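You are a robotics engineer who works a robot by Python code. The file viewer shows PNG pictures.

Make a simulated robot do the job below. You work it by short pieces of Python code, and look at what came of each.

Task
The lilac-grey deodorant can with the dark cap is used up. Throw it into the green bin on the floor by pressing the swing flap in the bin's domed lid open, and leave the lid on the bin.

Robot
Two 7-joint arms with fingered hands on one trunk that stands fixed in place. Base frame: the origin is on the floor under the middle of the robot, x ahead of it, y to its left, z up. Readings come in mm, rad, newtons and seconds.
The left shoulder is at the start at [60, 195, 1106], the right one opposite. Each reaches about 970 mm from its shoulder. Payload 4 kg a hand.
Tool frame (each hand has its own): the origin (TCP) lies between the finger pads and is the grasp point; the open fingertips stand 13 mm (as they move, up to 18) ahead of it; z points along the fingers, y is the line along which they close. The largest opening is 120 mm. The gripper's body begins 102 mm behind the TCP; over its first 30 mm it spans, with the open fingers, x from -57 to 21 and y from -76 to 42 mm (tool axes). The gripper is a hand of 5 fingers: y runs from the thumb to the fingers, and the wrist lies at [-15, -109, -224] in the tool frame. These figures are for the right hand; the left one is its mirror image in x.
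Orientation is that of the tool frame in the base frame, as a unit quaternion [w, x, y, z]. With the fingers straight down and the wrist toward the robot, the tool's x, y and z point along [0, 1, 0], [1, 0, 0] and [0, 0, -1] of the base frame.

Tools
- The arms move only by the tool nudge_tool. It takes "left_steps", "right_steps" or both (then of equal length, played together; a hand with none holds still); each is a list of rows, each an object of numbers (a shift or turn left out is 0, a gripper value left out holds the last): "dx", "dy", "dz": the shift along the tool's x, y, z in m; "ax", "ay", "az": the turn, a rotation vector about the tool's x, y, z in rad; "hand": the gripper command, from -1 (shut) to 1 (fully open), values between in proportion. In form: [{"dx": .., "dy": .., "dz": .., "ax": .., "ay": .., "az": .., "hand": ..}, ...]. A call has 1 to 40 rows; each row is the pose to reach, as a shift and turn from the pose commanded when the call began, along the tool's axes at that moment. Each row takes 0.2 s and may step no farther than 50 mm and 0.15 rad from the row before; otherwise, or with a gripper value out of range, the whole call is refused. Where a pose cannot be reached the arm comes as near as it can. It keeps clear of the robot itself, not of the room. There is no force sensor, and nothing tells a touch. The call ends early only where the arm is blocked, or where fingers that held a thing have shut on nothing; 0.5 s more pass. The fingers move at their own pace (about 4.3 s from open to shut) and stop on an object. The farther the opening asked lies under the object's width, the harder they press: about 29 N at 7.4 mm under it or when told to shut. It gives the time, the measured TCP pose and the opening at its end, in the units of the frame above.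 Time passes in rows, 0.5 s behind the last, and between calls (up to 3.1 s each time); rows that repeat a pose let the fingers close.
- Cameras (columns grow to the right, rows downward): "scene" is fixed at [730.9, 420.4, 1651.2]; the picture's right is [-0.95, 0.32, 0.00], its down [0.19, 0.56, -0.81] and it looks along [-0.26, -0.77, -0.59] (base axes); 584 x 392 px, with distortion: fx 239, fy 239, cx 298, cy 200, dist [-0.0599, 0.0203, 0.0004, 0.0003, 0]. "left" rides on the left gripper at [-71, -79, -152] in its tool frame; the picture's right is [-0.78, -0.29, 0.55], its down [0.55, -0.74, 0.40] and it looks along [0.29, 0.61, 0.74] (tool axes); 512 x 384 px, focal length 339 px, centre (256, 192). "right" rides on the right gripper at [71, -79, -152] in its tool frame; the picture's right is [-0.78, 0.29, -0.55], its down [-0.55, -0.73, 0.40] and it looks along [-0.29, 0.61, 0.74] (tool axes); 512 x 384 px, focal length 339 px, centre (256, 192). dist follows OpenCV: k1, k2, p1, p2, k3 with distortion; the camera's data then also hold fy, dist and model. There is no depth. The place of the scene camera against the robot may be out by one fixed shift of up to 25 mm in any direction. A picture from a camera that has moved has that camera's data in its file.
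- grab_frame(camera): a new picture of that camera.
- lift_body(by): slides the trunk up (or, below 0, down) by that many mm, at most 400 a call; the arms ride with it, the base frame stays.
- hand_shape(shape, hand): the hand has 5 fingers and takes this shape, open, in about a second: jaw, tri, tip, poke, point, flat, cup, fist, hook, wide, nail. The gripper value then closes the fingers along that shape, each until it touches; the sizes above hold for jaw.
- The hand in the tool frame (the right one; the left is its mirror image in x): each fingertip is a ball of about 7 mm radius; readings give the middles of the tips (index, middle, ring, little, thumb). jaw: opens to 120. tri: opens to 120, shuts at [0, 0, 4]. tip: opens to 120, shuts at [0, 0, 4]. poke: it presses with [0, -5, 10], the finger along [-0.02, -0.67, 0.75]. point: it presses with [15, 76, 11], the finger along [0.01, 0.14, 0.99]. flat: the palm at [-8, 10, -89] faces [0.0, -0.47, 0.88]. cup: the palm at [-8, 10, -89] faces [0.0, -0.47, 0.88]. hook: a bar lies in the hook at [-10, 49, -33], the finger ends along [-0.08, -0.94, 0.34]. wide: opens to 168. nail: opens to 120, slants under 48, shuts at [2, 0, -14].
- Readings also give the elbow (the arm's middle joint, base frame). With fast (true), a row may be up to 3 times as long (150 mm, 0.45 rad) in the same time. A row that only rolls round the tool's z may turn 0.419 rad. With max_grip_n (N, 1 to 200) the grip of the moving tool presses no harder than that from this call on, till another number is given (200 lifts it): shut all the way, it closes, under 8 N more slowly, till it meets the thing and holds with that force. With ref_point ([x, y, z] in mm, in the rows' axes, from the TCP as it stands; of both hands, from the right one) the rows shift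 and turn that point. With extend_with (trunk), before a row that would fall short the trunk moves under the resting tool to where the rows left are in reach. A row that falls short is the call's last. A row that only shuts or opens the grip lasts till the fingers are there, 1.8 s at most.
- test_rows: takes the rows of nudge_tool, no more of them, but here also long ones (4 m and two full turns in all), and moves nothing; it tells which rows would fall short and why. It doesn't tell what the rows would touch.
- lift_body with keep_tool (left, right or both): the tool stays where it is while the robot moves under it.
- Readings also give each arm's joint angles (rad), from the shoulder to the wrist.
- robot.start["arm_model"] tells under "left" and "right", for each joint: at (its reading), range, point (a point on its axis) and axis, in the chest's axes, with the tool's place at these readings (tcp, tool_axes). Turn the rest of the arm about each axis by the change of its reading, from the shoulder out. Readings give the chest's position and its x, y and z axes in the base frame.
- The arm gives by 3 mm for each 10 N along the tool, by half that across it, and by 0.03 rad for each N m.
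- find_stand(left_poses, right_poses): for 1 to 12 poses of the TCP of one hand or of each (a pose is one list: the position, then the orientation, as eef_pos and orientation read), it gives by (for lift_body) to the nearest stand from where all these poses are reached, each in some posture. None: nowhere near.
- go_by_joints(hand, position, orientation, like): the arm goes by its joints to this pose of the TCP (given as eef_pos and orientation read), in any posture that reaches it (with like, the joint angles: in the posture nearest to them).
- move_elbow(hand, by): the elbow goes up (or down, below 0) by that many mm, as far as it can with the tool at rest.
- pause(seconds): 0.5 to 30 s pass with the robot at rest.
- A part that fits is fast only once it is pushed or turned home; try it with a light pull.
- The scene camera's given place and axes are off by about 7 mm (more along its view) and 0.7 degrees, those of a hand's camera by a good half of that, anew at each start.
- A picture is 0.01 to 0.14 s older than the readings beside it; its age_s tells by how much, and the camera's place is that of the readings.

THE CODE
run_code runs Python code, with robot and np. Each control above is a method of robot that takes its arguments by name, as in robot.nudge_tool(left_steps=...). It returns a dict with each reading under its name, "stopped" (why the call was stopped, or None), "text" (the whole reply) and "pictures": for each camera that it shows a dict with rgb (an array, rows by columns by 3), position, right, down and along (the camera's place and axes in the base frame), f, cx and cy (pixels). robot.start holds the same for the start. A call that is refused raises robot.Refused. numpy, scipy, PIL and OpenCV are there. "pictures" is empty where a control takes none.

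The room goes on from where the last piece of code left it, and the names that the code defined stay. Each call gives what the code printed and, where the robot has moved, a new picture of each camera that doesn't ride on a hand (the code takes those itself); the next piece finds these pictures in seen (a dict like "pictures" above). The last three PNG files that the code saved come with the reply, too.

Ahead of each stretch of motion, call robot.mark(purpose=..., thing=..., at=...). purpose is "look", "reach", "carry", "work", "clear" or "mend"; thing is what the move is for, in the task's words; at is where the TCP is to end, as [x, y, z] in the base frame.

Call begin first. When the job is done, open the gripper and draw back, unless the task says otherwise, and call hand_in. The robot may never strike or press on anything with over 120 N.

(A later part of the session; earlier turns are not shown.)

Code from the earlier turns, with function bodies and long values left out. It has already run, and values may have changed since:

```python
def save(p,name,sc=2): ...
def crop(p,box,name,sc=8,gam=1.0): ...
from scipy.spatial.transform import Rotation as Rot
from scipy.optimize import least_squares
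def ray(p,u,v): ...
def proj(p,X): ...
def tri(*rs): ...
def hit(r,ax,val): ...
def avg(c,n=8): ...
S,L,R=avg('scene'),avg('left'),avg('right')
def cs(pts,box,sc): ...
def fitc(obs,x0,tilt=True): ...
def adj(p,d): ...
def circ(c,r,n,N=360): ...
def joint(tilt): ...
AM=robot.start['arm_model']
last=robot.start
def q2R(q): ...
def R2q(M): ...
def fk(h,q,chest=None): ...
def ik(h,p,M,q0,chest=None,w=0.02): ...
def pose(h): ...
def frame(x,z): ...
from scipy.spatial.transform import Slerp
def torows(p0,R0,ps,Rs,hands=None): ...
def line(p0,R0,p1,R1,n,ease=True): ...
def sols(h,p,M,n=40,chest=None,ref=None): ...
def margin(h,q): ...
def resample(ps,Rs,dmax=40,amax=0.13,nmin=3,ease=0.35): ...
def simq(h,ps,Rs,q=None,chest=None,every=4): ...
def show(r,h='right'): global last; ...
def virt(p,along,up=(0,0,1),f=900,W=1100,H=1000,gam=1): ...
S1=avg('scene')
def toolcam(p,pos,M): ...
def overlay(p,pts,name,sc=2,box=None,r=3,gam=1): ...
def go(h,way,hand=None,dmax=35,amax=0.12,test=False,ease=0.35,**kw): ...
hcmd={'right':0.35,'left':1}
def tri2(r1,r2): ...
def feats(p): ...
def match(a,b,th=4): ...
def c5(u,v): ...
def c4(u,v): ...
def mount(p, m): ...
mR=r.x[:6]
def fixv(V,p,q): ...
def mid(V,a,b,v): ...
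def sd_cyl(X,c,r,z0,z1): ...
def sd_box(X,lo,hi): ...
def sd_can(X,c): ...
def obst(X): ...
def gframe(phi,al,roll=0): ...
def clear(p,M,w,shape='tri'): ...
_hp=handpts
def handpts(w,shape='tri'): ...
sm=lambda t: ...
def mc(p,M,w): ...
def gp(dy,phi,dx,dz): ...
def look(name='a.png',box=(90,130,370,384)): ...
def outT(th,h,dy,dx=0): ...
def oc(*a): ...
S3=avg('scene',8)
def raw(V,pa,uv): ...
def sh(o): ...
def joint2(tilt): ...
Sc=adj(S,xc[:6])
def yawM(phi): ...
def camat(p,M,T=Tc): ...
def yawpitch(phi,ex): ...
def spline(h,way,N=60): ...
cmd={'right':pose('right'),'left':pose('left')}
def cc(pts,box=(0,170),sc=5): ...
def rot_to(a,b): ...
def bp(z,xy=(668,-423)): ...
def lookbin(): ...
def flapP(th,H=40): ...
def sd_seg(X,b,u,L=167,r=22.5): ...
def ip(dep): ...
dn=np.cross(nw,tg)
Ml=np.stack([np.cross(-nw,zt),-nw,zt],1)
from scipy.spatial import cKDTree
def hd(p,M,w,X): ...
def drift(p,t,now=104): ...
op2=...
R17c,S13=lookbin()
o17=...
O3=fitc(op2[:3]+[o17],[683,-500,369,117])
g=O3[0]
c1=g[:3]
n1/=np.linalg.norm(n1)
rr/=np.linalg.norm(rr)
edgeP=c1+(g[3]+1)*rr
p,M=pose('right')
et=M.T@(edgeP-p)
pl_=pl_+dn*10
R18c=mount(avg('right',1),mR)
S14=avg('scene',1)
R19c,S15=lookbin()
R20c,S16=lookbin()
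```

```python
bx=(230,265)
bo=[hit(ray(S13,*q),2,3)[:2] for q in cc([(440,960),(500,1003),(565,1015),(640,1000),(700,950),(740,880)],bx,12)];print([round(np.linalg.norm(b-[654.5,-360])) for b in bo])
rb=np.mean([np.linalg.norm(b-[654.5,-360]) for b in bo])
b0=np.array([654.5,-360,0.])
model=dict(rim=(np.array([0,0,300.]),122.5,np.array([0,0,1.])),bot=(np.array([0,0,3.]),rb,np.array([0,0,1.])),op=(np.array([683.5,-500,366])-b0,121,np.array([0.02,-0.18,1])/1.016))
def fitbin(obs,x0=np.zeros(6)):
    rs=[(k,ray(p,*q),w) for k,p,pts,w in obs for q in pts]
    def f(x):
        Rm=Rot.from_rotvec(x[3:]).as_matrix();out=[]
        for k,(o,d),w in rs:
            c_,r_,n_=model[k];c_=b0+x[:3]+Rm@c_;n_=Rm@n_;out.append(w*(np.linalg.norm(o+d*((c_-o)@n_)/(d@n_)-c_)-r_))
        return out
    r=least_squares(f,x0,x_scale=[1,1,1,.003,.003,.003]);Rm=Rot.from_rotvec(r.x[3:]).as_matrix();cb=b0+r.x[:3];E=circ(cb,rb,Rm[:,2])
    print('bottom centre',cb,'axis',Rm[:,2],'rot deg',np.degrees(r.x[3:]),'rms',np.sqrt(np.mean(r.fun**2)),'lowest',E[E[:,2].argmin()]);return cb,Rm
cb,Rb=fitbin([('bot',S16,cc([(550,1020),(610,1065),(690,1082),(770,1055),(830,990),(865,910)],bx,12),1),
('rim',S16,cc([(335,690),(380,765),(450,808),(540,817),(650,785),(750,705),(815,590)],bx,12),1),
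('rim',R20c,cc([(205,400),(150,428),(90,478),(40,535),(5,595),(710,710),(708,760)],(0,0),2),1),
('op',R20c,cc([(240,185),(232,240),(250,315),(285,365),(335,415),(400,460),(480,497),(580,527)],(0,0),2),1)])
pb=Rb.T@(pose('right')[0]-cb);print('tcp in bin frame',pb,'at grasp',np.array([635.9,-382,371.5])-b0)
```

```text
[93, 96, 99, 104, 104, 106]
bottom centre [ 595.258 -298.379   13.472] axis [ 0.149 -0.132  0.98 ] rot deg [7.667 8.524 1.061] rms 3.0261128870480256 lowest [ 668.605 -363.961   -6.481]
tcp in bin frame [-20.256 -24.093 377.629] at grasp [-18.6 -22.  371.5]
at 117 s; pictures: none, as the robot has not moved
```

```python
pa=cmd['right'][0]
robot.mark(purpose='mend',thing='green bin',at=[float(v) for v in pa+[40,-22,0]])
go('right',spline('right',[(pa+[6,-3,7],Ml),(pa+[34,-19,7],Ml),(pa+[40,-22,-1],Ml)]),dmax=5,ease=0.7);print(last['right_fingertips'])
R21c,S17=lookbin();crop(S17,(230,265,315,362),'a.png',12,0.55);crop(R21c,(0,0,512,384),'right.png',2,0.5)
```

```text
stopped None t 120.9
right [672.6, -394.6, 387.1] [-0.157, 0.96, 0.161, 0.167] open 0.0 q [0.595, 1.508, 0.082, 0.855, 1.67, -0.272, -1.122] elb [357.5, -373.0, 897.1]
chest [-0.9, -3.1, 977.9]
[[3.7, -10.6, -1.9], [-9.0, -2.1, 1.5], [-24.1, -8.8, -74.6], [-38.3, -9.5, -80.8], [18.3, 11.6, -2.9]]
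at 122 s; pictures: scene, a.png, right.png
```

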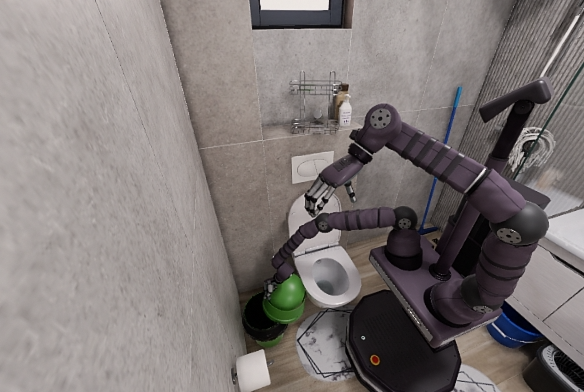

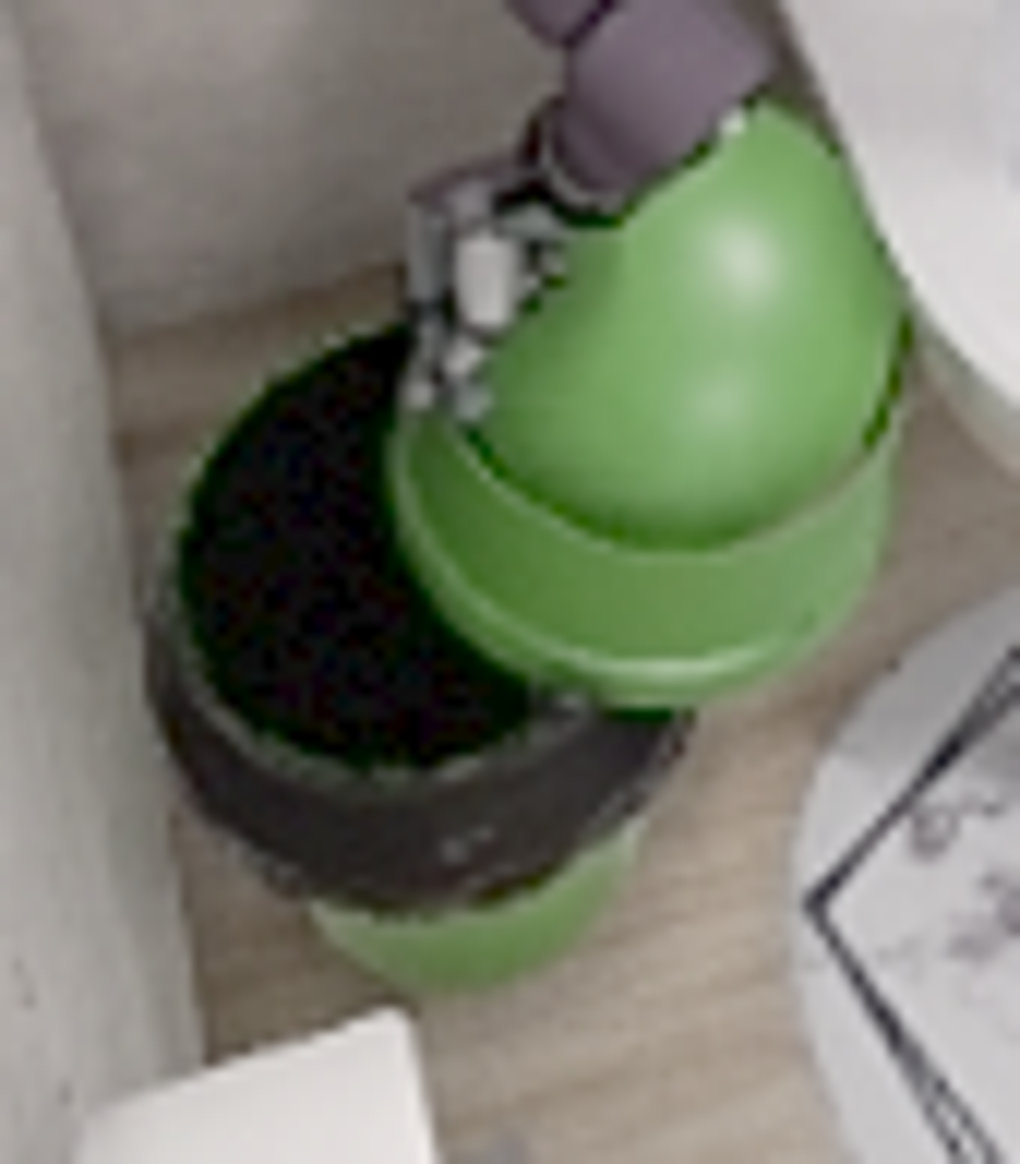

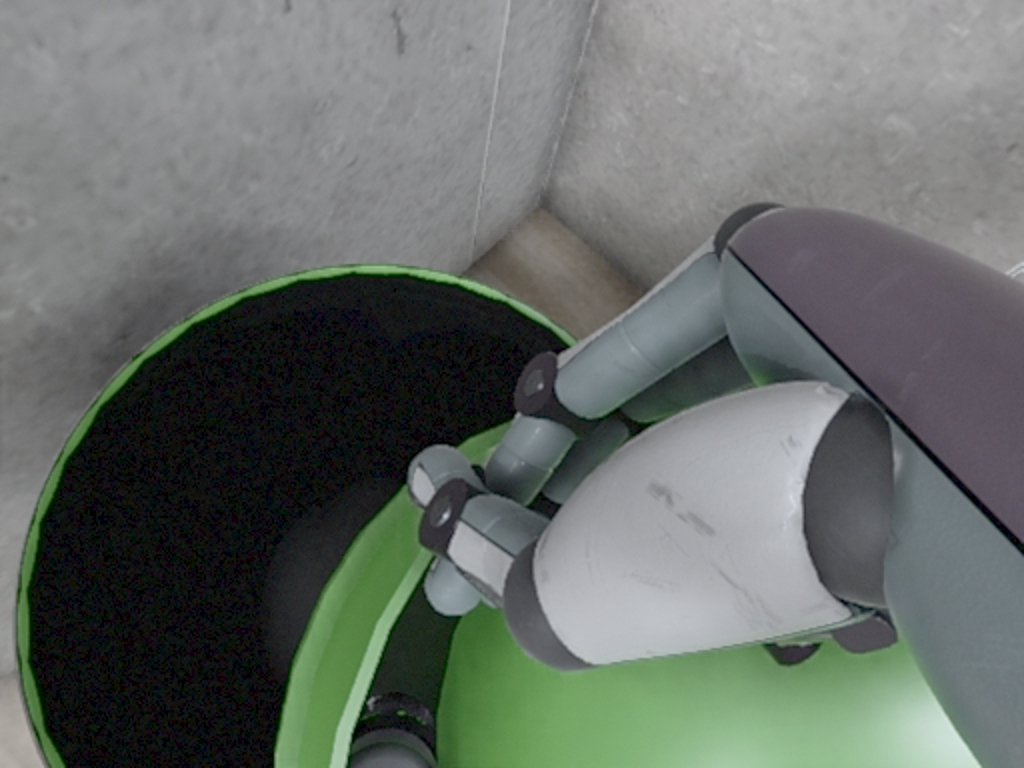

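```python
cb,Rb=fitbin([('bot',S17,cc([(330,935),(390,980),(460,992),(535,972),(595,920),(637,850)],bx,12),1),
('rim',S17,cc([(400,325),(320,350),(240,415),(190,500),(175,590),(200,690),(270,760),(380,783),(480,755)],bx,12),1),
('rim',R21c,cc([(570,340),(505,297),(430,273),(350,270),(270,288),(190,325),(120,380),(65,460),(32,550),(23,640),(35,720)],(0,0),2),1),
('op',R21c,cc([(348,760),(362,700),(388,635),(425,568)],(0,0),2),1)],np.array([45,-30,0,0,0,-1.8]))
print('tcp in bin frame',Rb.T@(pose('right')[0]-cb))
R22c,S18=lookbin();crop({'rgb':np.hstack([s['rgb'][255:360,235:310] for s in(S17,seen['scene'],S18)])},(0,0,225,105),'a.png',8,0.6);crop(R22c,(0,0,512,384),'right.png',2,0.5)
```

```text
bottom centre [ 700.433 -390.834   -2.512] axis [0.007 0.026 1.   ] rot deg [ -1.474  -0.857 -91.529] rms 1.8575172848958545 lowest [ 728.18  -294.387   -5.191]
tcp in bin frame [ 14.592 -30.249 389.177]
at 122 s; pictures: a.png, right.png
```

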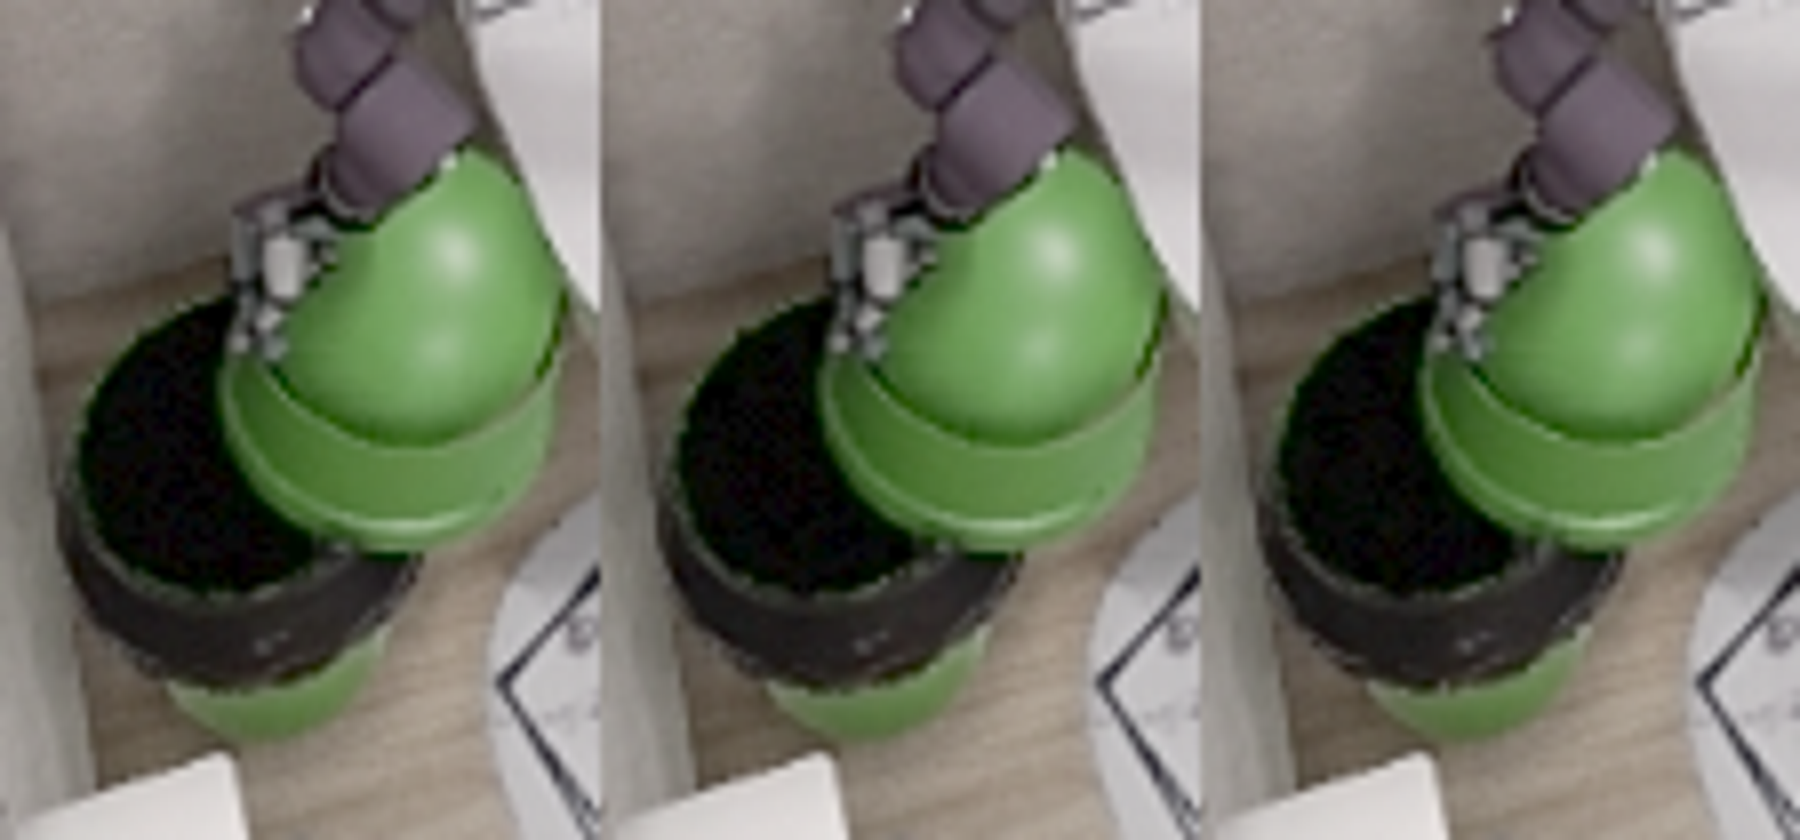

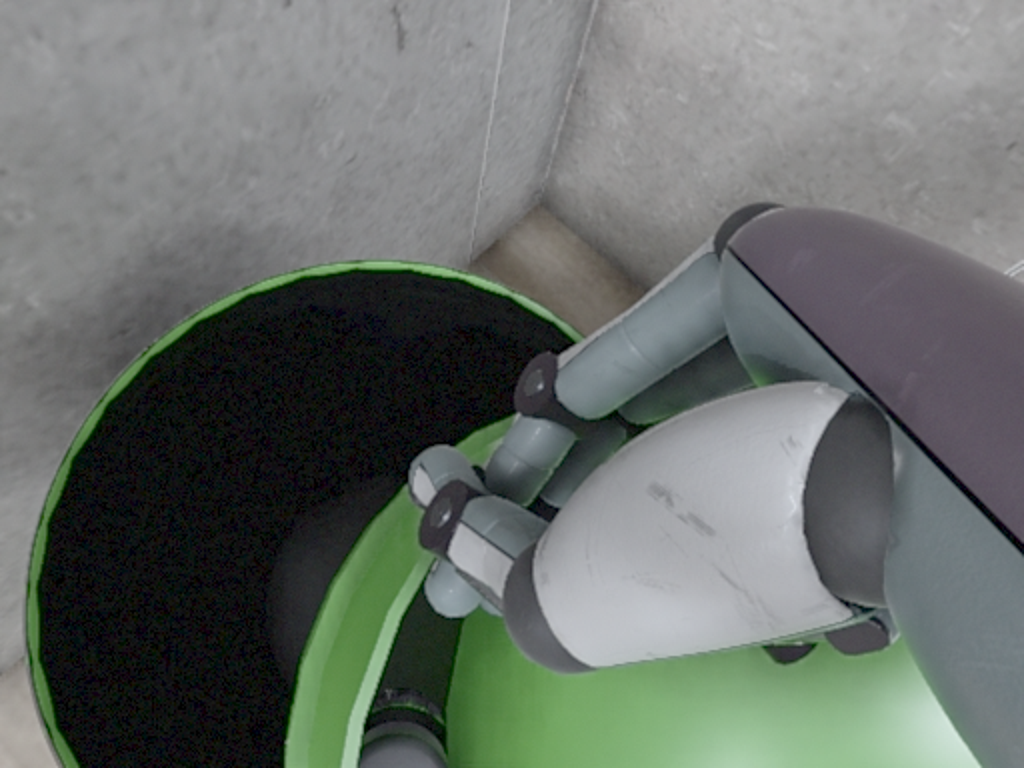

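```python
from scipy.ndimage import map_coordinates,gaussian_filter
def reg(a,b,box):
    A=gaussian_filter(a['rgb'][...,1].astype(float),0.8);B_=gaussian_filter(b['rgb'][...,1].astype(float),0.8)
    vv,uu=np.mgrid[box[1]:box[3],box[0]:box[2]]
    r=least_squares(lambda x:(x[2]*map_coordinates(B_,[vv+x[1],uu+x[0]],order=3)-A[vv,uu]).ravel(),[-0.2,-0.8,1]);return r.x[:2].round(2)
feat={'lid far':((252,272,280,281),[684,-580,352]),'lid gap near':((250,299,276,307),[680,-355,390]),'lid skirt':((255,316,278,323),[672,-320,305]),'rim near':((262,332,288,338),[640,-210,300]),'bottom':((270,349,290,356),[645,-232,0])}
for k,(bx_,X) in feat.items():
    e=proj(Sc,np.array(X)+[2.,-10,0])[0]-proj(Sc,np.array(X,float))[0]
    print(k,'per 10mm',e.round(2),[reg(S,b,bx_) for b in(S1,S3)],'equiv mm',[round(reg(S,b,bx_)[1]/e[1]*10,1) for b in(S1,S3)])
```

```text
lid far per 10mm [-0.6  -1.13] [array([-0.39, -0.43]), array([-0.46, -1.48])] equiv mm [np.float64(3.8), np.float64(13.1)]
lid gap near per 10mm [-0.73 -1.42] [array([-0.06, -0.97]), array([-0.31, -2.42])] equiv mm [np.float64(6.8), np.float64(17.0)]
lid skirt per 10mm [-0.73 -1.46] [array([-0.09, -1.02]), array([-0.64, -2.4 ])] equiv mm [np.float64(7.0), np.float64(16.5)]
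rim near per 10mm [-0.83 -1.62] [array([-0.61, -1.08]), array([-1.63, -2.52])] equiv mm [np.float64(6.7), np.float64(15.6)]
bottom per 10mm [-0.72 -1.49] [array([ 0.64, -0.8 ]), array([-1.99, -2.53])] equiv mm [np.float64(5.4), np.float64(17.0)]
at 122 s; pictures: none, as the robot has not moved
```

```python
def dframe(phi,al=90,roll=0): return gframe(phi,al,roll) if al<89.5 else (lambda a:np.array([[np.sin(a),-np.cos(a),0],[-np.cos(a),-np.sin(a),0],[0,0,-1]]).T@Rot.from_rotvec([np.radians(roll),0,0]).as_matrix())(np.radians(phi))
print(dframe(110),np.linalg.det(dframe(110)))
for dz in(0,-130,-220):
    ch=np.array(last['chest position'])+[0,0,dz];q=np.array(last['right_joint angles'])
    for p,phi in[([672,-395,460],110),([672,-370,460],140),([672,-350,460],170),([665,-330,460],200),([660,-320,440],224),([660,-320,320],224),([678,-395,355],191),([670,-380,375],220),([660,-365,375],250),([652,-350,375],282)]:
        q,e=ik('right',np.array(p,float),dframe(phi),q,ch);pts=fk('right',q,ch)[2];print(dz,p,phi,q.round(2),round(e,3),round(margin('right',q),2),pts[3].round(),pts[5].round())
```

```text
[[ 0.94   0.342  0.   ]
 [ 0.342 -0.94   0.   ]
 [ 0.     0.    -1.   ]] 1.0
0 [672, -395, 460] 110 [ 0.35  1.4  -0.    0.93  1.69 -0.76 -1.19] 0.0 0.66 [ 395. -317.  957.] [ 621. -298.  684.]
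0 [672, -370, 460] 140 [ 0.33  1.31 -0.06  1.13  1.36 -0.44 -1.24] 0.0 0.75 [ 394. -320.  987.] [ 579. -312.  684.]
0 [672, -350, 460] 170 [ 0.43  1.28  0.07  1.2   0.96 -0.19 -1.4 ] 0.0 0.78 [ 380. -352.  989.] [ 562. -346.  684.]
0 [665, -330, 460] 200 [ 0.46  1.28  0.08  1.15  0.72  0.17 -1.6 ] 0.0 0.78 [ 376. -360.  984.] [ 568. -381.  684.]
0 [660, -320, 440] 224 [ 0.47  1.39  0.07  0.95  0.52  0.5  -1.74] 0.0 0.67 [ 380. -350.  947.] [ 592. -406.  664.]
0 [660, -320, 320] 224 [ 0.58  1.9   0.63  0.3  -0.27  0.67 -1.53] 0.007 0.16 [ 345. -295.  787.] [ 592. -406.  544.]
0 [678, -395, 355] 191 [ 0.6   1.63  0.24  0.71  0.09  0.18 -1.09] 0.0 0.42 [ 356. -353.  855.] [ 574. -430.  579.]
0 [670, -380, 375] 220 [ 0.64  1.69  0.42  0.51 -0.05  0.63 -1.51] 0.0 0.37 [ 350. -351.  840.] [ 596. -461.  599.]
0 [660, -365, 375] 250 [ 0.71  1.94  1.69  0.39 -1.49  1.14 -1.69] 0.147 0.12 [ 337. -328.  797.] [ 622. -463.  606.]
0 [652, -350, 375] 282 [ 0.65  1.94  1.66  0.39 -1.57  1.38 -2.06] 0.413 0.12 [ 348. -311.  802.] [ 645. -433.  621.]
-130 [672, -395, 460] 110 [ 0.31  1.08  0.04  1.21  1.73 -0.83 -1.24] 0.0 0.98 [ 376. -334.  938.] [ 621. -298.  684.]
-130 [672, -370, 460] 140 [ 0.33  0.99  0.04  1.38  1.49 -0.51 -1.42] 0.0 1.07 [ 362. -345.  962.] [ 579. -312.  684.]
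-130 [672, -350, 460] 170 [ 0.45  0.96  0.11  1.41  1.54 -0.18 -1.98] 0.001 1.02 [ 344. -377.  961.] [ 562. -346.  684.]
-130 [665, -330, 460] 200 [ 0.19  1.   -0.26  1.36  1.06  0.33 -1.67] 0.001 1.06 [ 372. -314.  973.] [ 568. -381.  684.]
-130 [660, -320, 440] 224 [ 0.24  1.09 -0.24  1.21  0.87  0.62 -1.83] 0.0 0.97 [ 382. -319.  938.] [ 592. -406.  664.]
-130 [660, -320, 320] 224 [ 0.35  1.39 -0.19  0.93  0.87  0.6  -1.88] 0.0 0.67 [ 392. -323.  827.] [ 592. -406.  544.]
-130 [678, -395, 355] 191 [ 0.36  1.27 -0.24  1.05  1.08  0.31 -1.62] 0.0 0.79 [ 385. -341.  866.] [ 574. -430.  579.]
-130 [670, -380, 375] 220 [ 0.37  1.29 -0.25  0.93  0.87  0.68 -1.8 ] 0.0 0.77 [ 385. -341.  859.] [ 596. -461.  599.]
-130 [660, -365, 375] 250 [ 0.37  1.43 -0.25  0.64  0.66  1.08 -1.98] 0.0 0.61 [ 389. -329.  813.] [ 637. -472.  599.]
-130 [652, -350, 375] 282 [ 0.54  1.65  0.96  0.34 -0.77  1.49 -2.05] 0.018 0.31 [ 379. -319.  746.] [ 687. -452.  599.]
-220 [672, -395, 460] 110 [ 0.31  0.89  0.11  1.3   1.79 -0.92 -1.34] 0.0 1.07 [ 348. -343.  906.] [ 621. -298.  684.]
-220 [672, -370, 460] 140 [ 0.38  0.8   0.16  1.46  1.63 -0.59 -1.63] 0.0 1.1 [ 325. -361.  927.] [ 579. -312.  684.]
-220 [672, -350, 460] 170 [ 0.63  0.81  0.39  1.5   1.74 -0.34 -2.31] 0.001 0.69 [ 297. -412.  910.] [ 562. -346.  684.]
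-220 [665, -330, 460] 200 [ 1.09  1.14  1.11  1.53  1.57 -0.62 -3.  ] 0.279 0.0 [ 245. -497.  787.] [ 552. -354.  681.]
-220 [660, -320, 440] 224 [ 0.85  0.9   0.64  1.68  1.57 -0.17 -3.  ] 1.019 0.0 [ 274. -455.  869.] [ 511. -324.  639.]
-220 [660, -320, 320] 224 [ 0.3   1.15 -0.17  1.16  0.81  0.58 -1.83] 0.001 0.91 [ 384. -330.  823.] [ 592. -406.  544.]
-220 [678, -395, 355] 191 [ 0.27  1.06 -0.28  1.23  1.    0.33 -1.51] 0.0 1.0 [ 374. -332.  856.] [ 574. -430.  579.]
-220 [670, -380, 375] 220 [ 0.3   1.07 -0.25  1.12  0.8   0.69 -1.73] 0.0 0.99 [ 372. -340.  849.] [ 596. -461.  599.]
-220 [660, -365, 375] 250 [ 0.32  1.18 -0.21  0.89  0.6   1.06 -1.95] 0.0 0.86 [ 383. -336.  811.] [ 637. -472.  599.]
-220 [652, -350, 375] 282 [ 0.3   1.36 -0.17  0.56  0.39  1.46 -2.21] 0.0 0.52 [ 397. -312.  753.] [ 689. -453.  599.]
at 122 s; pictures: none, as the robot has not moved
```

```python
pa=cmd['right'][0];pe=np.array([662,-365,480.]);Me=dframe(135)
robot.mark(purpose='clear',thing="the bin's domed lid",at=[float(v) for v in pe])
ps=[pa+[0,0,10],pa+[0,0,22],pa+[0,0,38]];Rs=[Ml]*3
p2_,R2_=line(ps[-1],Ml,pe,Me,6);ps+=p2_;Rs+=R2_
show(robot.nudge_tool(right_steps=torows(pa,Ml,ps,Rs,[-0.9,-0.7]+[-0.3]*7)));cmd['right']=(pe,Me) if last['stopped'] is None else pose('right');hcmd['right']=-0.3;print(last['right_fingertips'])
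R23c,S19=lookbin();crop(S19,(230,265,315,362),'a.png',12,0.55);crop(R23c,(0,0,512,384),'right.png',2,0.5)
```

```text
stopped None t 125.3
right [660.7, -366.7, 478.1] [0.002, 0.925, 0.381, 0.001] open 41.9 q [0.278, 1.276, -0.084, 1.196, 1.407, -0.501, -1.155] elb [392.6, -308.7, 1006.0]
chest [-0.7, -2.9, 977.9]
[[7.3, 28.3, 4.8], [-9.3, 28.1, 4.9], [-24.0, -10.2, -65.9], [-37.7, -10.7, -72.5], [0.3, -29.6, 3.5]]
at 126 s; pictures: scene, a.png, right.png
```

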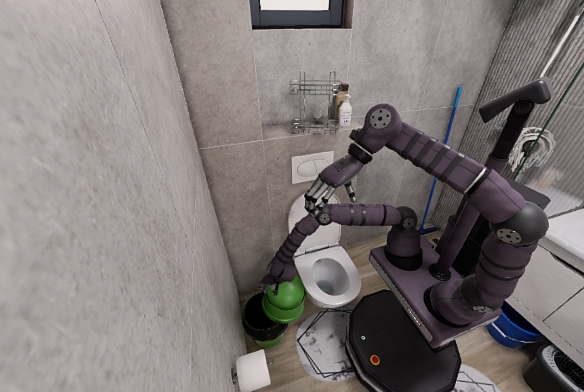

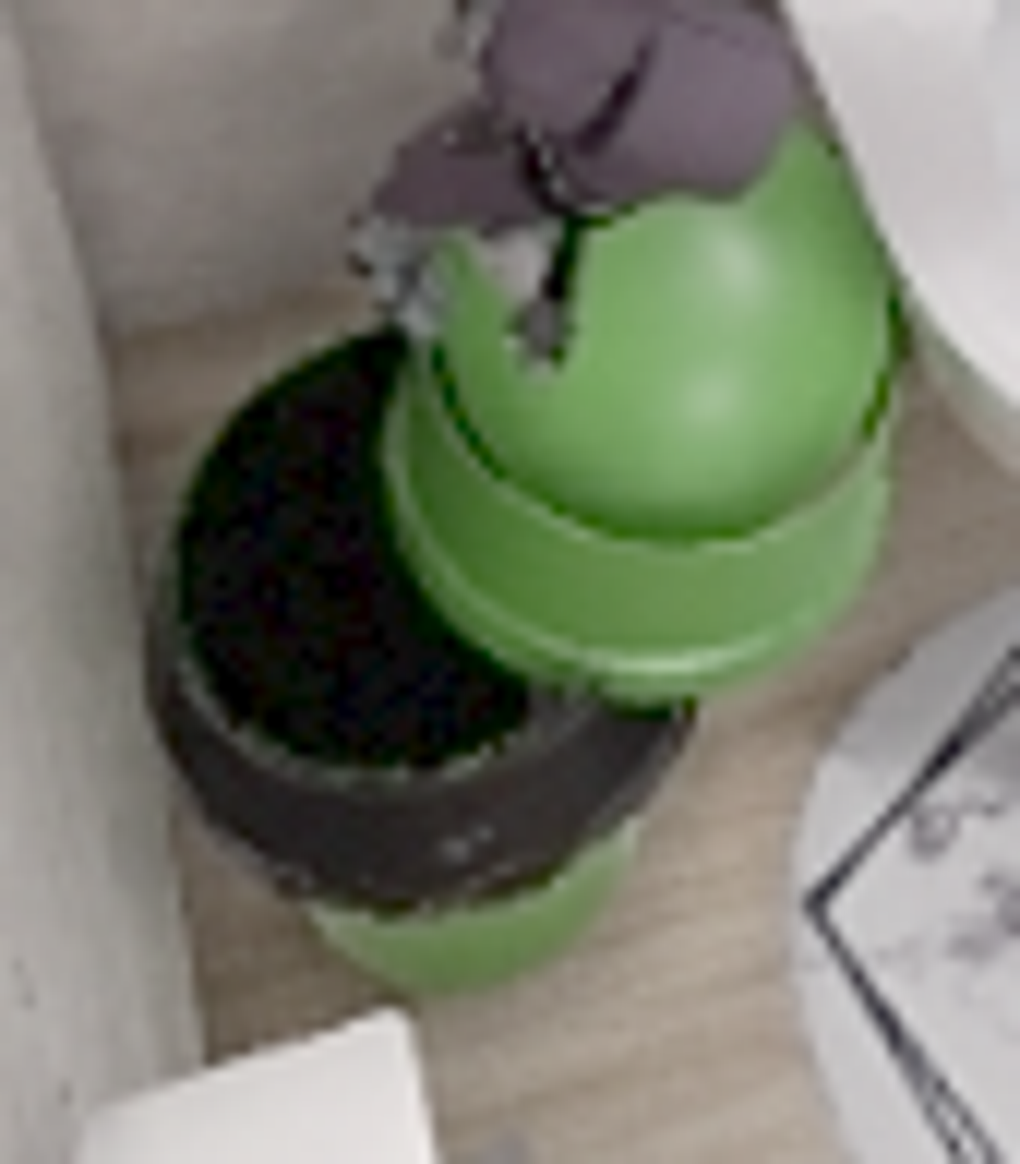

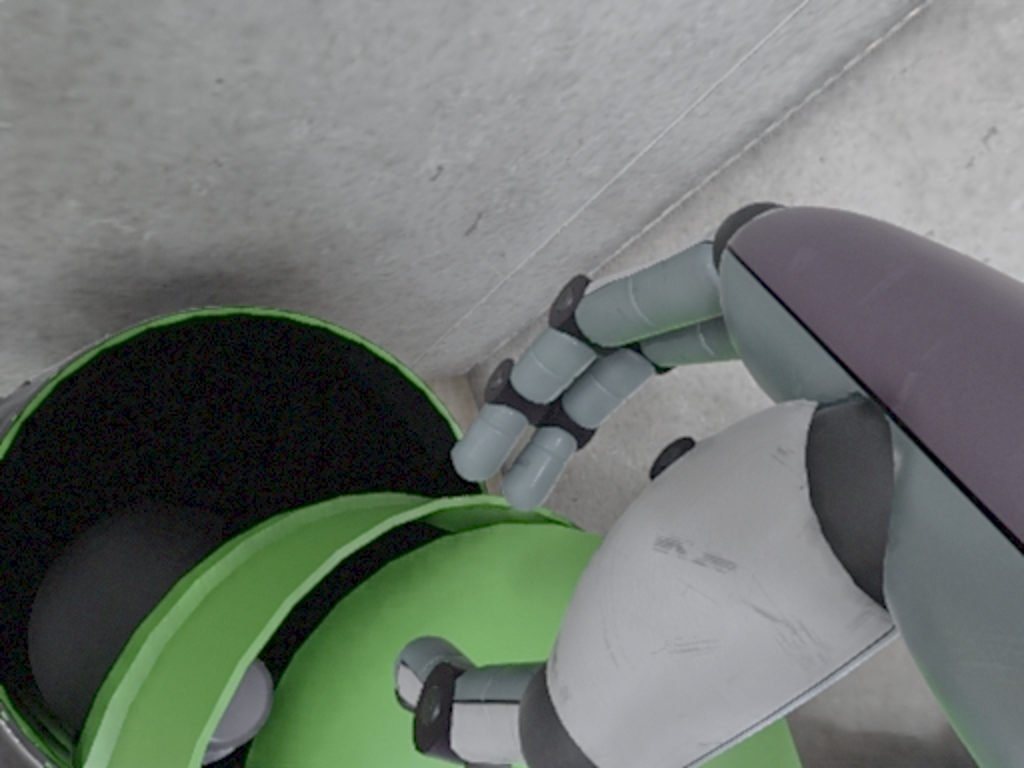

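```python
cb,Rb=fitbin([('bot',S19,cc([(330,935),(390,980),(460,993),(535,972),(595,920),(637,850)],bx,12),0.5),
('rim',S19,cc([(390,328),(320,350),(240,415),(190,500),(175,590),(200,690),(270,760),(380,781),(480,755)],bx,12),0.5),
('rim',R23c,cc([(5,450),(50,385),(120,337),(200,314),(270,315),(340,332),(400,366),(455,428),(485,487),(5,695),(60,760)],(0,0),2),1),
('op',R23c,cc([(200,760),(218,715),(250,660),(295,600),(345,553),(400,520),(450,504),(490,502),(550,516),(575,528)],(0,0),2),1)],np.array([45,-30,0,0,0,-1.6]))
cp=cc([(257,660),(270,680),(272,705),(262,730),(240,746),(212,750)],(0,0),2);rs=[ray(R23c,*q) for q in cp]
for z in(330,338,346):
    r=least_squares(lambda x:[np.linalg.norm(hit(r_,2,z)[:2]+0*x-x)-16.5 for r_ in rs],[640,-330]);print(z,r.x,r.fun)
print('predicted',cb+Rb@(np.array([603.7,-421,338])-b0))
def W(X): return cb+(X-b0)@Rb.T
lc=cb+Rb@model['op'][0];ln=Rb@model['op'][2];print(lc,ln)
lidW=np.vstack([circ(lc-ln*h_,r_,ln,240) for h_,r_ in[(0,122),(10,124),(20,126),(30,127),(45,129),(60,130),(75,131),(90,134)]])
overlay(R23c,np.vstack([W(flapP(32)[-120::2]),lidW[:240:3],lidW[-240::3]]),'a.png',2,None,2,0.5)
```

```text
bottom centre [ 702.255 -391.058   -6.241] axis [0.013 0.009 1.   ] rot deg [ -0.988   0.18  -90.838] rms 1.3537928062143485 lowest [ 785.631 -335.157   -7.821]
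330 [ 643.445 -336.519] [ 0.605 -0.245 -0.26   0.337 -0.05   0.289]
338 [ 644.168 -334.284] [ 0.252 -0.344 -0.124  0.425 -0.131 -0.06 ]
346 [ 644.862 -331.966] [-0.139 -0.349 -0.063  0.533 -0.132 -0.459]
predicted [ 646.409 -336.375  332.044]
[ 566.623 -414.752  361.781] [-0.165 -0.008  0.987]
at 126 s; pictures: a.png
```

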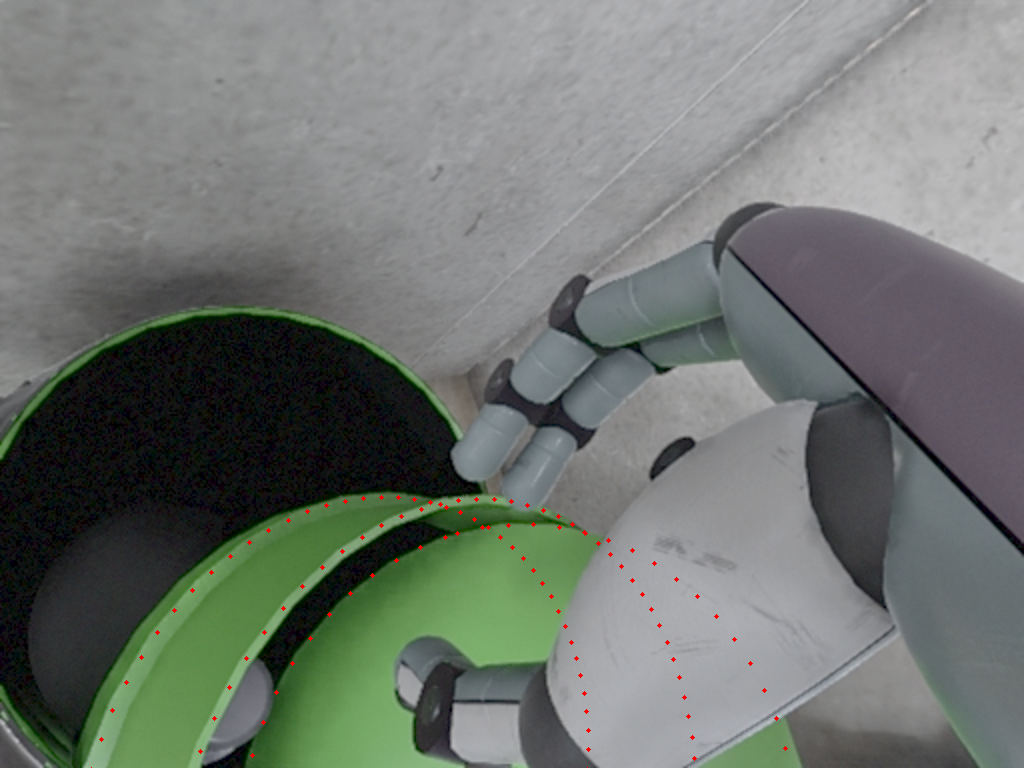

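```python
Mk=dframe(226);thumbT=np.array([0,-29.5,3.5])
def kp(z,xy=(640,-339)): return np.array([xy[0],xy[1],z])-Mk@thumbT,Mk
def hdj(p,M,w,X): H=_hp(w,'jaw');return round(float((cKDTree(X).query(p+H[:,:3]@M.T)[0]-H[:,3]).min()),1)
for z in(400,380,360,340,320): print(z,'lid',hdj(*kp(z),44,lidW),'rim',hdj(*kp(z),44,circ(cb+[0,0,303],123,[0,0,1])),[(th,hdj(*kp(z),44,W(flapP(th)))) for th in(32,40,48)])
robot.mark(purpose='mend',thing='lilac-grey deodorant can',at=[float(v) for v in kp(333)[0]])
show(robot.lift_body(by=-200,keep_tool='right'),'both')
show(robot.hand_shape(shape='jaw',hand='right'));cmd={'right':pose('right'),'left':pose('left')}
p0,R0=cmd['right'];pe=kp(420,(637,-342))[0];n_=14;t=np.arange(1,n_+1)/n_
Rs=list(Slerp([0,1],Rot.from_matrix([R0,Mk]))(t).as_matrix());ps=[p0+(pe-p0)*np.array([sm(s*1.3),sm(s*1.3),sm(s**1.5)]) for s in t]
show(robot.nudge_tool(right_steps=torows(p0,R0,ps,Rs,[-0.27]*n_)));cmd['right']=(pe,Mk) if last['stopped'] is None else pose('right');hcmd['right']=-0.27;print(last['right_fingertips'])
R24c,S20=lookbin();crop(S20,(230,265,315,362),'a.png',12,0.55)
overlay(R24c,np.vstack([lidW[:240:3],circ([644,-335,335],16.5,[0,0,1],20),circ(cb+Rb@[0,0,300],122.5,Rb[:,2],80)]),'right.png',2,None,2,0.5)
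```

```text
400 lid 19.8 rim 97.4 [(32, 47.7), (40, 55.3), (48, 60.6)]
380 lid 7.5 rim 78.0 [(32, 35.1), (40, 43.3), (48, 49.1)]
360 lid 11.6 rim 58.8 [(32, 23.1), (40, 31.5), (48, 38.7)]
340 lid 16.8 rim 40.3 [(32, 11.2), (40, 20.8), (48, 29.7)]
320 lid 20.9 rim 23.8 [(32, 0.3), (40, 11.8), (48, 22.1)]
stopped None t 129.7
left [483.5, -67.4, 1054.5] [0.0, 0.707, 0.707, 0.001] open 119.7 q [-0.653, 0.342, 0.473, 1.307, -0.876, 1.513, 1.028] elb [167.7, 206.5, 1116.2]
right [661.7, -366.6, 479.3] [0.002, 0.925, 0.381, 0.001] open 41.9 q [0.253, 0.806, 0.009, 1.484, 1.689, -0.599, -1.506] elb [333.6, -336.0, 954.0]
chest [-1.6, -2.2, 779.0]
stopped None t 130.7
right [661.8, -366.4, 478.8] [0.002, 0.925, 0.381, 0.001] open 120.1 q [0.253, 0.808, 0.009, 1.482, 1.689, -0.599, -1.508] elb [333.6, -336.0, 954.0]
chest [-1.7, -2.2, 778.9]
stopped None t 133.6
right [656.4, -323.7, 450.0] [-0.002, 0.615, 0.788, 0.0] open 42.5 q [1.058, 1.168, 1.031, 1.464, 1.625, -0.579, -3.011] elb [247.5, -493.0, 795.1]
chest [-1.9, -2.5, 778.5]
[[6.8, 29.1, 4.6], [-10.4, 29.1, 3.7], [-27.6, 29.3, -0.4], [-43.8, 33.4, -15.4], [0.2, -30.7, 4.7]]
at 134 s; pictures: scene, a.png, right.png
```

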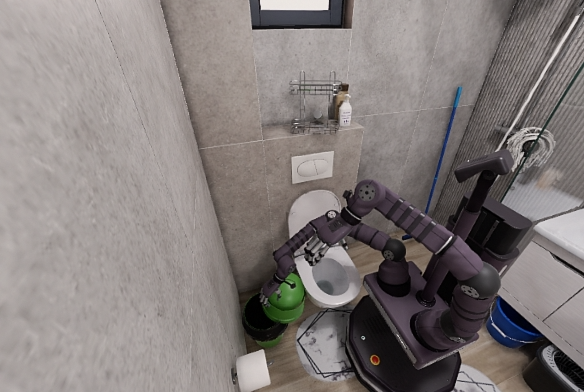

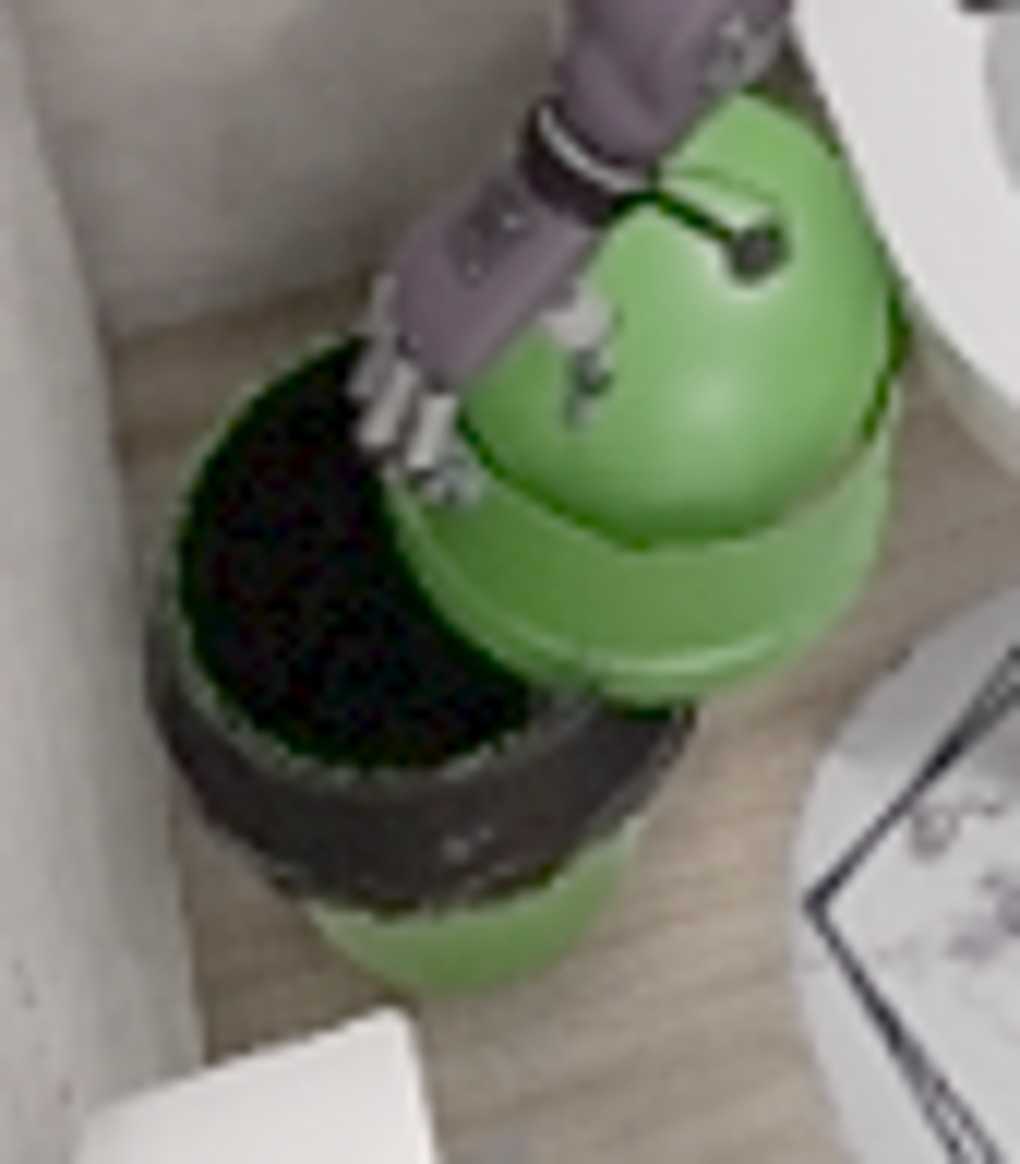

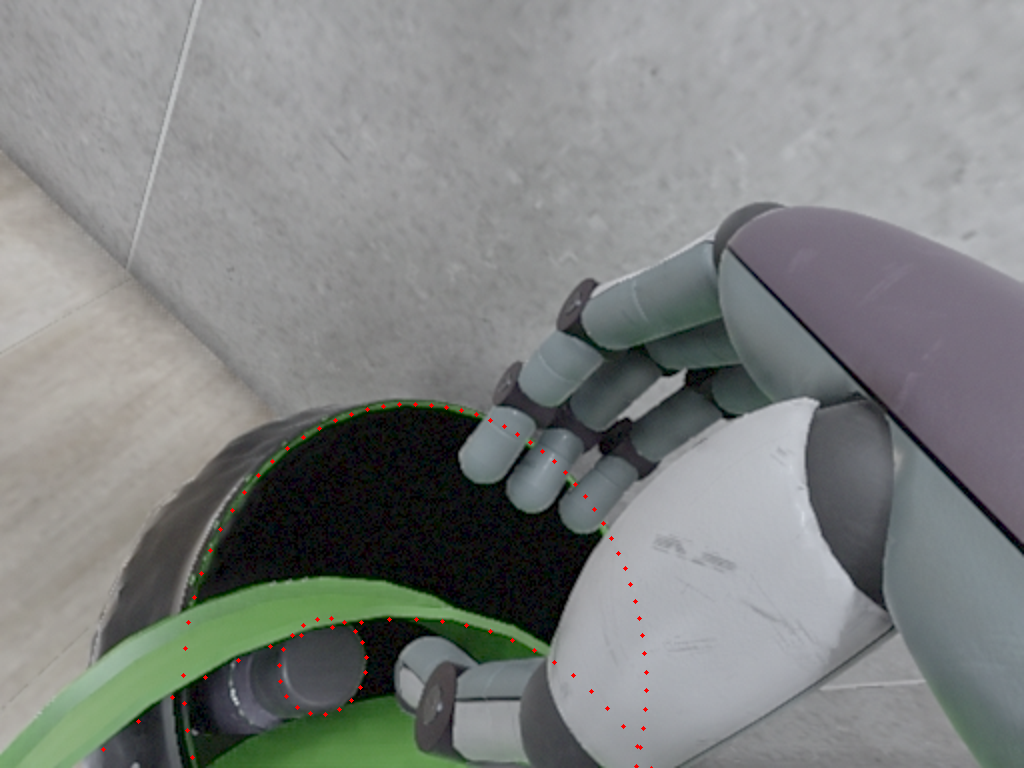

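```python
print(last['text'][:600]);cmd['right']=pose('right')
def ikj(h,p,M,q0,j,val,chest=None):
    rg=np.array(AM[h]['range']);q0=np.clip(q0,rg[:,0]+1e-3,rg[:,1]-1e-3)
    def f(q):
        a,B,_=fk(h,q,chest); return np.r_[(a-p)/100,Rot.from_matrix(B@M.T).as_rotvec()*3,q[j]-val,0.003*(q-q0)]
    r=least_squares(f,q0,bounds=(rg[:,0],rg[:,1])); return r.x,np.linalg.norm(r.fun[:6])
p,M=pose('right');q=np.array(last['right_joint angles'])
for v in np.arange(-2.9,-0.9,0.2):
    q,e=ikj('right',p,M,q,6,v);print(q.round(2),round(e,4),fk('right',q)[2][3].round())
```

```text
time: 133.6
left_eef_pos: [483.5, -67.4, 1054.1]
left_orientation: [0.0, 0.708, 0.707, 0.001]
left_opening: 119.7
left_shape: jaw
left_fingertips: [[-5.5, 67.1, 5.1], [11.6, 67.1, 4.6], [28.2, 67.9, 0.5], [42.1, 68.8, -17.9], [-0.4, -67.1, 2.3]]
left_joint angles: [-0.651, 0.34, 0.473, 1.309, -0.876, 1.511, 1.026]
left_elbow: [168.1, 206.4, 1112.5]
right_eef_pos: [656.4, -323.7, 450.0]
right_orientation: [-0.002, 0.615, 0.788, 0.0]
right_opening: 42.5
right_shape: jaw
right_fingertips: [[6.8, 29.1, 4.6], [-10.4, 29.1, 3.7], [-27.6, 29.3, -0.4], [-43.8, 33.4, -15.4], [0.2, -30.7, 4.7]]
right_jo
[ 1.08  1.17  1.05  1.49  1.57 -0.58 -2.96] 0.0606 [ 248. -494.  796.]
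[ 1.01  1.07  0.92  1.53  1.57 -0.48 -2.83] 0.1682 [ 257. -484.  830.]
[ 0.86  0.93  0.67  1.58  1.57 -0.3  -2.64] 0.2869 [ 276. -457.  880.]
[ 0.29  0.8  -0.12  1.6   1.57  0.16 -2.22] 0.3383 [ 328. -347.  954.]
[-0.04  0.9  -0.58  1.56  1.57  0.42 -1.96] 0.2197 [ 358. -268.  957.]
[-0.17  0.99 -0.78  1.51  1.57  0.54 -1.81] 0.1089 [ 371. -228.  947.]
[-0.24  1.06 -0.9   1.47  1.57  0.63 -1.69] 0.0059 [ 379. -201.  935.]
[ 0.07  0.86 -0.34  1.5   1.03  0.28 -1.5 ] 0.0 [ 351. -294.  956.]
[ 0.17  0.83 -0.16  1.54  0.75  0.19 -1.3 ] 0.0 [ 342. -317.  956.]
[ 0.23  0.82 -0.06  1.58  0.51  0.13 -1.1 ] 0.0 [ 337. -328.  955.]
at 134 s; pictures: none, as the robot has not moved
```

```python
q0=np.array(last['right_joint angles']);q=q0
for v in np.arange(1.5,-0.7,-0.25):
    q,e=ikj('right',p,M,q,4,v);print(q.round(2),round(e,4),fk('right',q)[2][3].round())
pe=kp(445,(637,-342))[0]
for v in(-0.4,0,0.4,0.8):
    q,e=ikj('right',pe,Mk,np.array([0.3,0.9,-0.1,1.4,v,0.55,-1.7]),4,v);print('target',q.round(2),round(e,4))
    print([fk('right',q0+(q-q0)*s)[0].round() for s in np.linspace(0,1,7)])
```

```text
[ 1.12  1.26  1.17  1.48  1.5  -0.68 -3.  ] 0.0204 [ 240. -500.  766.]
[ 1.19  1.44  1.4   1.51  1.28 -0.87 -3.  ] 0.0779 [ 227. -499.  707.]
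[ 1.21  1.58  1.54  1.55  1.12 -1.01 -3.  ] 0.1705 [ 221. -489.  663.]
[ 1.22  1.69  1.64  1.58  0.99 -1.11 -3.  ] 0.2711 [ 218. -476.  631.]
[ 1.22  1.78  1.71  1.62  0.88 -1.19 -3.  ] 0.3722 [ 217. -462.  606.]
[ 1.21  1.85  1.77  1.65  0.79 -1.25 -3.  ] 0.4723 [ 217. -449.  587.]
[ 1.2   1.91  1.81  1.68  0.7  -1.29 -3.  ] 0.5716 [ 218. -436.  571.]
[ 1.19  1.97  1.84  1.7   0.63 -1.33 -3.  ] 0.6704 [ 219. -423.  557.]
[ 1.17  2.02  1.88  1.72  0.55 -1.37 -3.  ] 0.7694 [ 220. -410.  545.]
target [ 0.72  0.92  0.59  1.53 -0.4   0.45 -0.96] 0.0
[array([ 659., -321.,  448.]), array([ 698., -334.,  449.]), array([ 726., -328.,  460.]), array([ 735., -308.,  468.]), array([ 722., -291.,  466.]), array([ 693., -292.,  457.]), array([ 657., -321.,  448.])]
target [ 0.55  0.89  0.36  1.45  0.    0.47 -1.25] 0.0
[array([ 659., -321.,  448.]), array([ 695., -328.,  442.]), array([ 721., -322.,  447.]), array([ 731., -306.,  452.]), array([ 721., -292.,  452.]), array([ 694., -294.,  449.]), array([ 657., -321.,  448.])]
target [ 0.37  0.89  0.08  1.37  0.4   0.55 -1.52] 0.0
[array([ 659., -321.,  448.]), array([ 691., -320.,  432.]), array([ 714., -312.,  427.]), array([ 723., -299.,  428.]), array([ 715., -291.,  431.]), array([ 692., -296.,  436.]), array([ 657., -321.,  449.])]
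target [ 0.16  0.93 -0.28  1.3   0.8   0.69 -1.75] 0.0
[array([ 659., -321.,  448.]), array([ 684., -308.,  415.]), array([ 700., -297.,  397.]), array([ 706., -289.,  392.]), array([ 701., -287.,  398.]), array([ 684., -297.,  416.]), array([ 657., -321.,  448.])]
at 134 s; pictures: none, as the robot has not moved
```

```python
r=robot.go_by_joints(hand='right',position=[float(v) for v in pe],orientation=R2q(Mk),like=[0.5,0.89,0.3,1.43,0.1,0.49,-1.3]);show(r);cmd['right']=pose('right')
R25c=mount(avg('right',1),mR)
overlay(R25c,np.vstack([lidW[:240:3],circ([644,-335,335],16.5,[0,0,1],20),circ(cb+Rb@[0,0,300],122.5,Rb[:,2],80)]),'right.png',2,None,2,0.5)
```

```text
stopped None t 140.4
right [657.8, -320.7, 447.7] [0.0, 0.375, 0.927, 0.0] open 42.5 q [0.504, 0.895, 0.3, 1.422, 0.079, 0.482, -1.3] elb [325.6, -387.6, 912.6]
chest [-1.7, -2.3, 779.0]
at 141 s; pictures: scene, right.png
```

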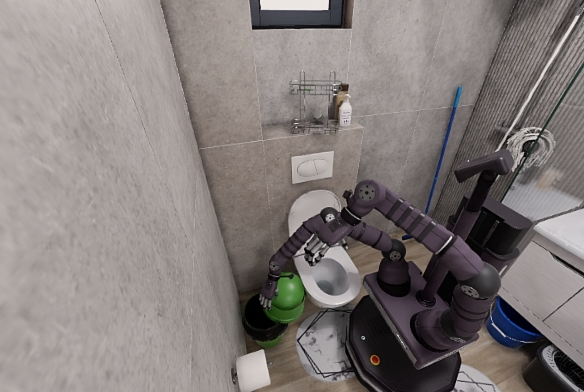

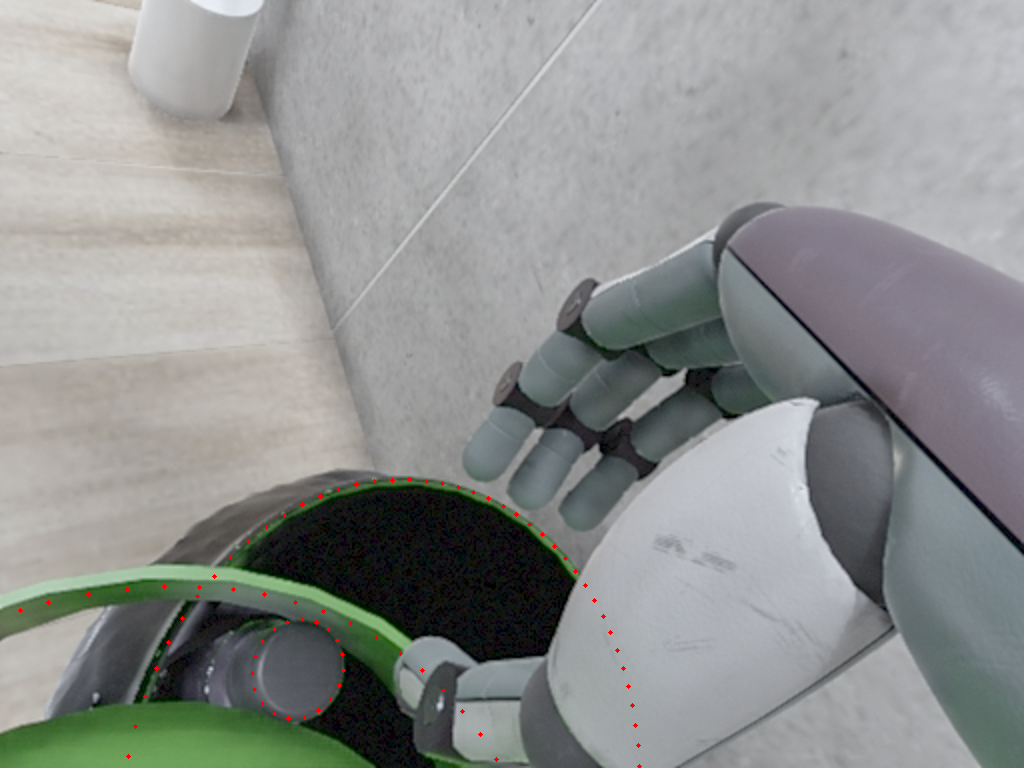

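```python
go('right',spline('right',[kp(390,(636,-343)),kp(355,(640,-339)),kp(330,(641,-338))]),dmax=20,ease=0.7);print(cmd['right'][0],last['right_fingertips'])
R26c,S21=lookbin();crop(S21,(230,265,315,362),'a.png',10,0.55)
overlay(R26c,np.vstack([lidW[:240:3],circ([644,-335,335],16.5,[0,0,1],20),circ(cb+Rb@[0,0,300],122.5,Rb[:,2],80)]),'right.png',2,None,2,0.5)
```

```text
stopped None t 146.1
right [663.9, -317.1, 344.8] [-0.001, 0.377, 0.926, -0.009] open 45.7 q [0.531, 1.138, 0.302, 1.262, 0.024, 0.421, -1.342] elb [353.4, -383.5, 828.9]
chest [-2.3, -3.6, 778.6]
[ 661.492 -316.779  333.5  ] [[6.8, 29.1, 4.6], [-10.4, 29.1, 3.7], [-27.6, 29.3, -0.4], [-43.8, 33.4, -15.4], [2.0, -31.3, 3.5]]
at 147 s; pictures: scene, a.png, right.png
```

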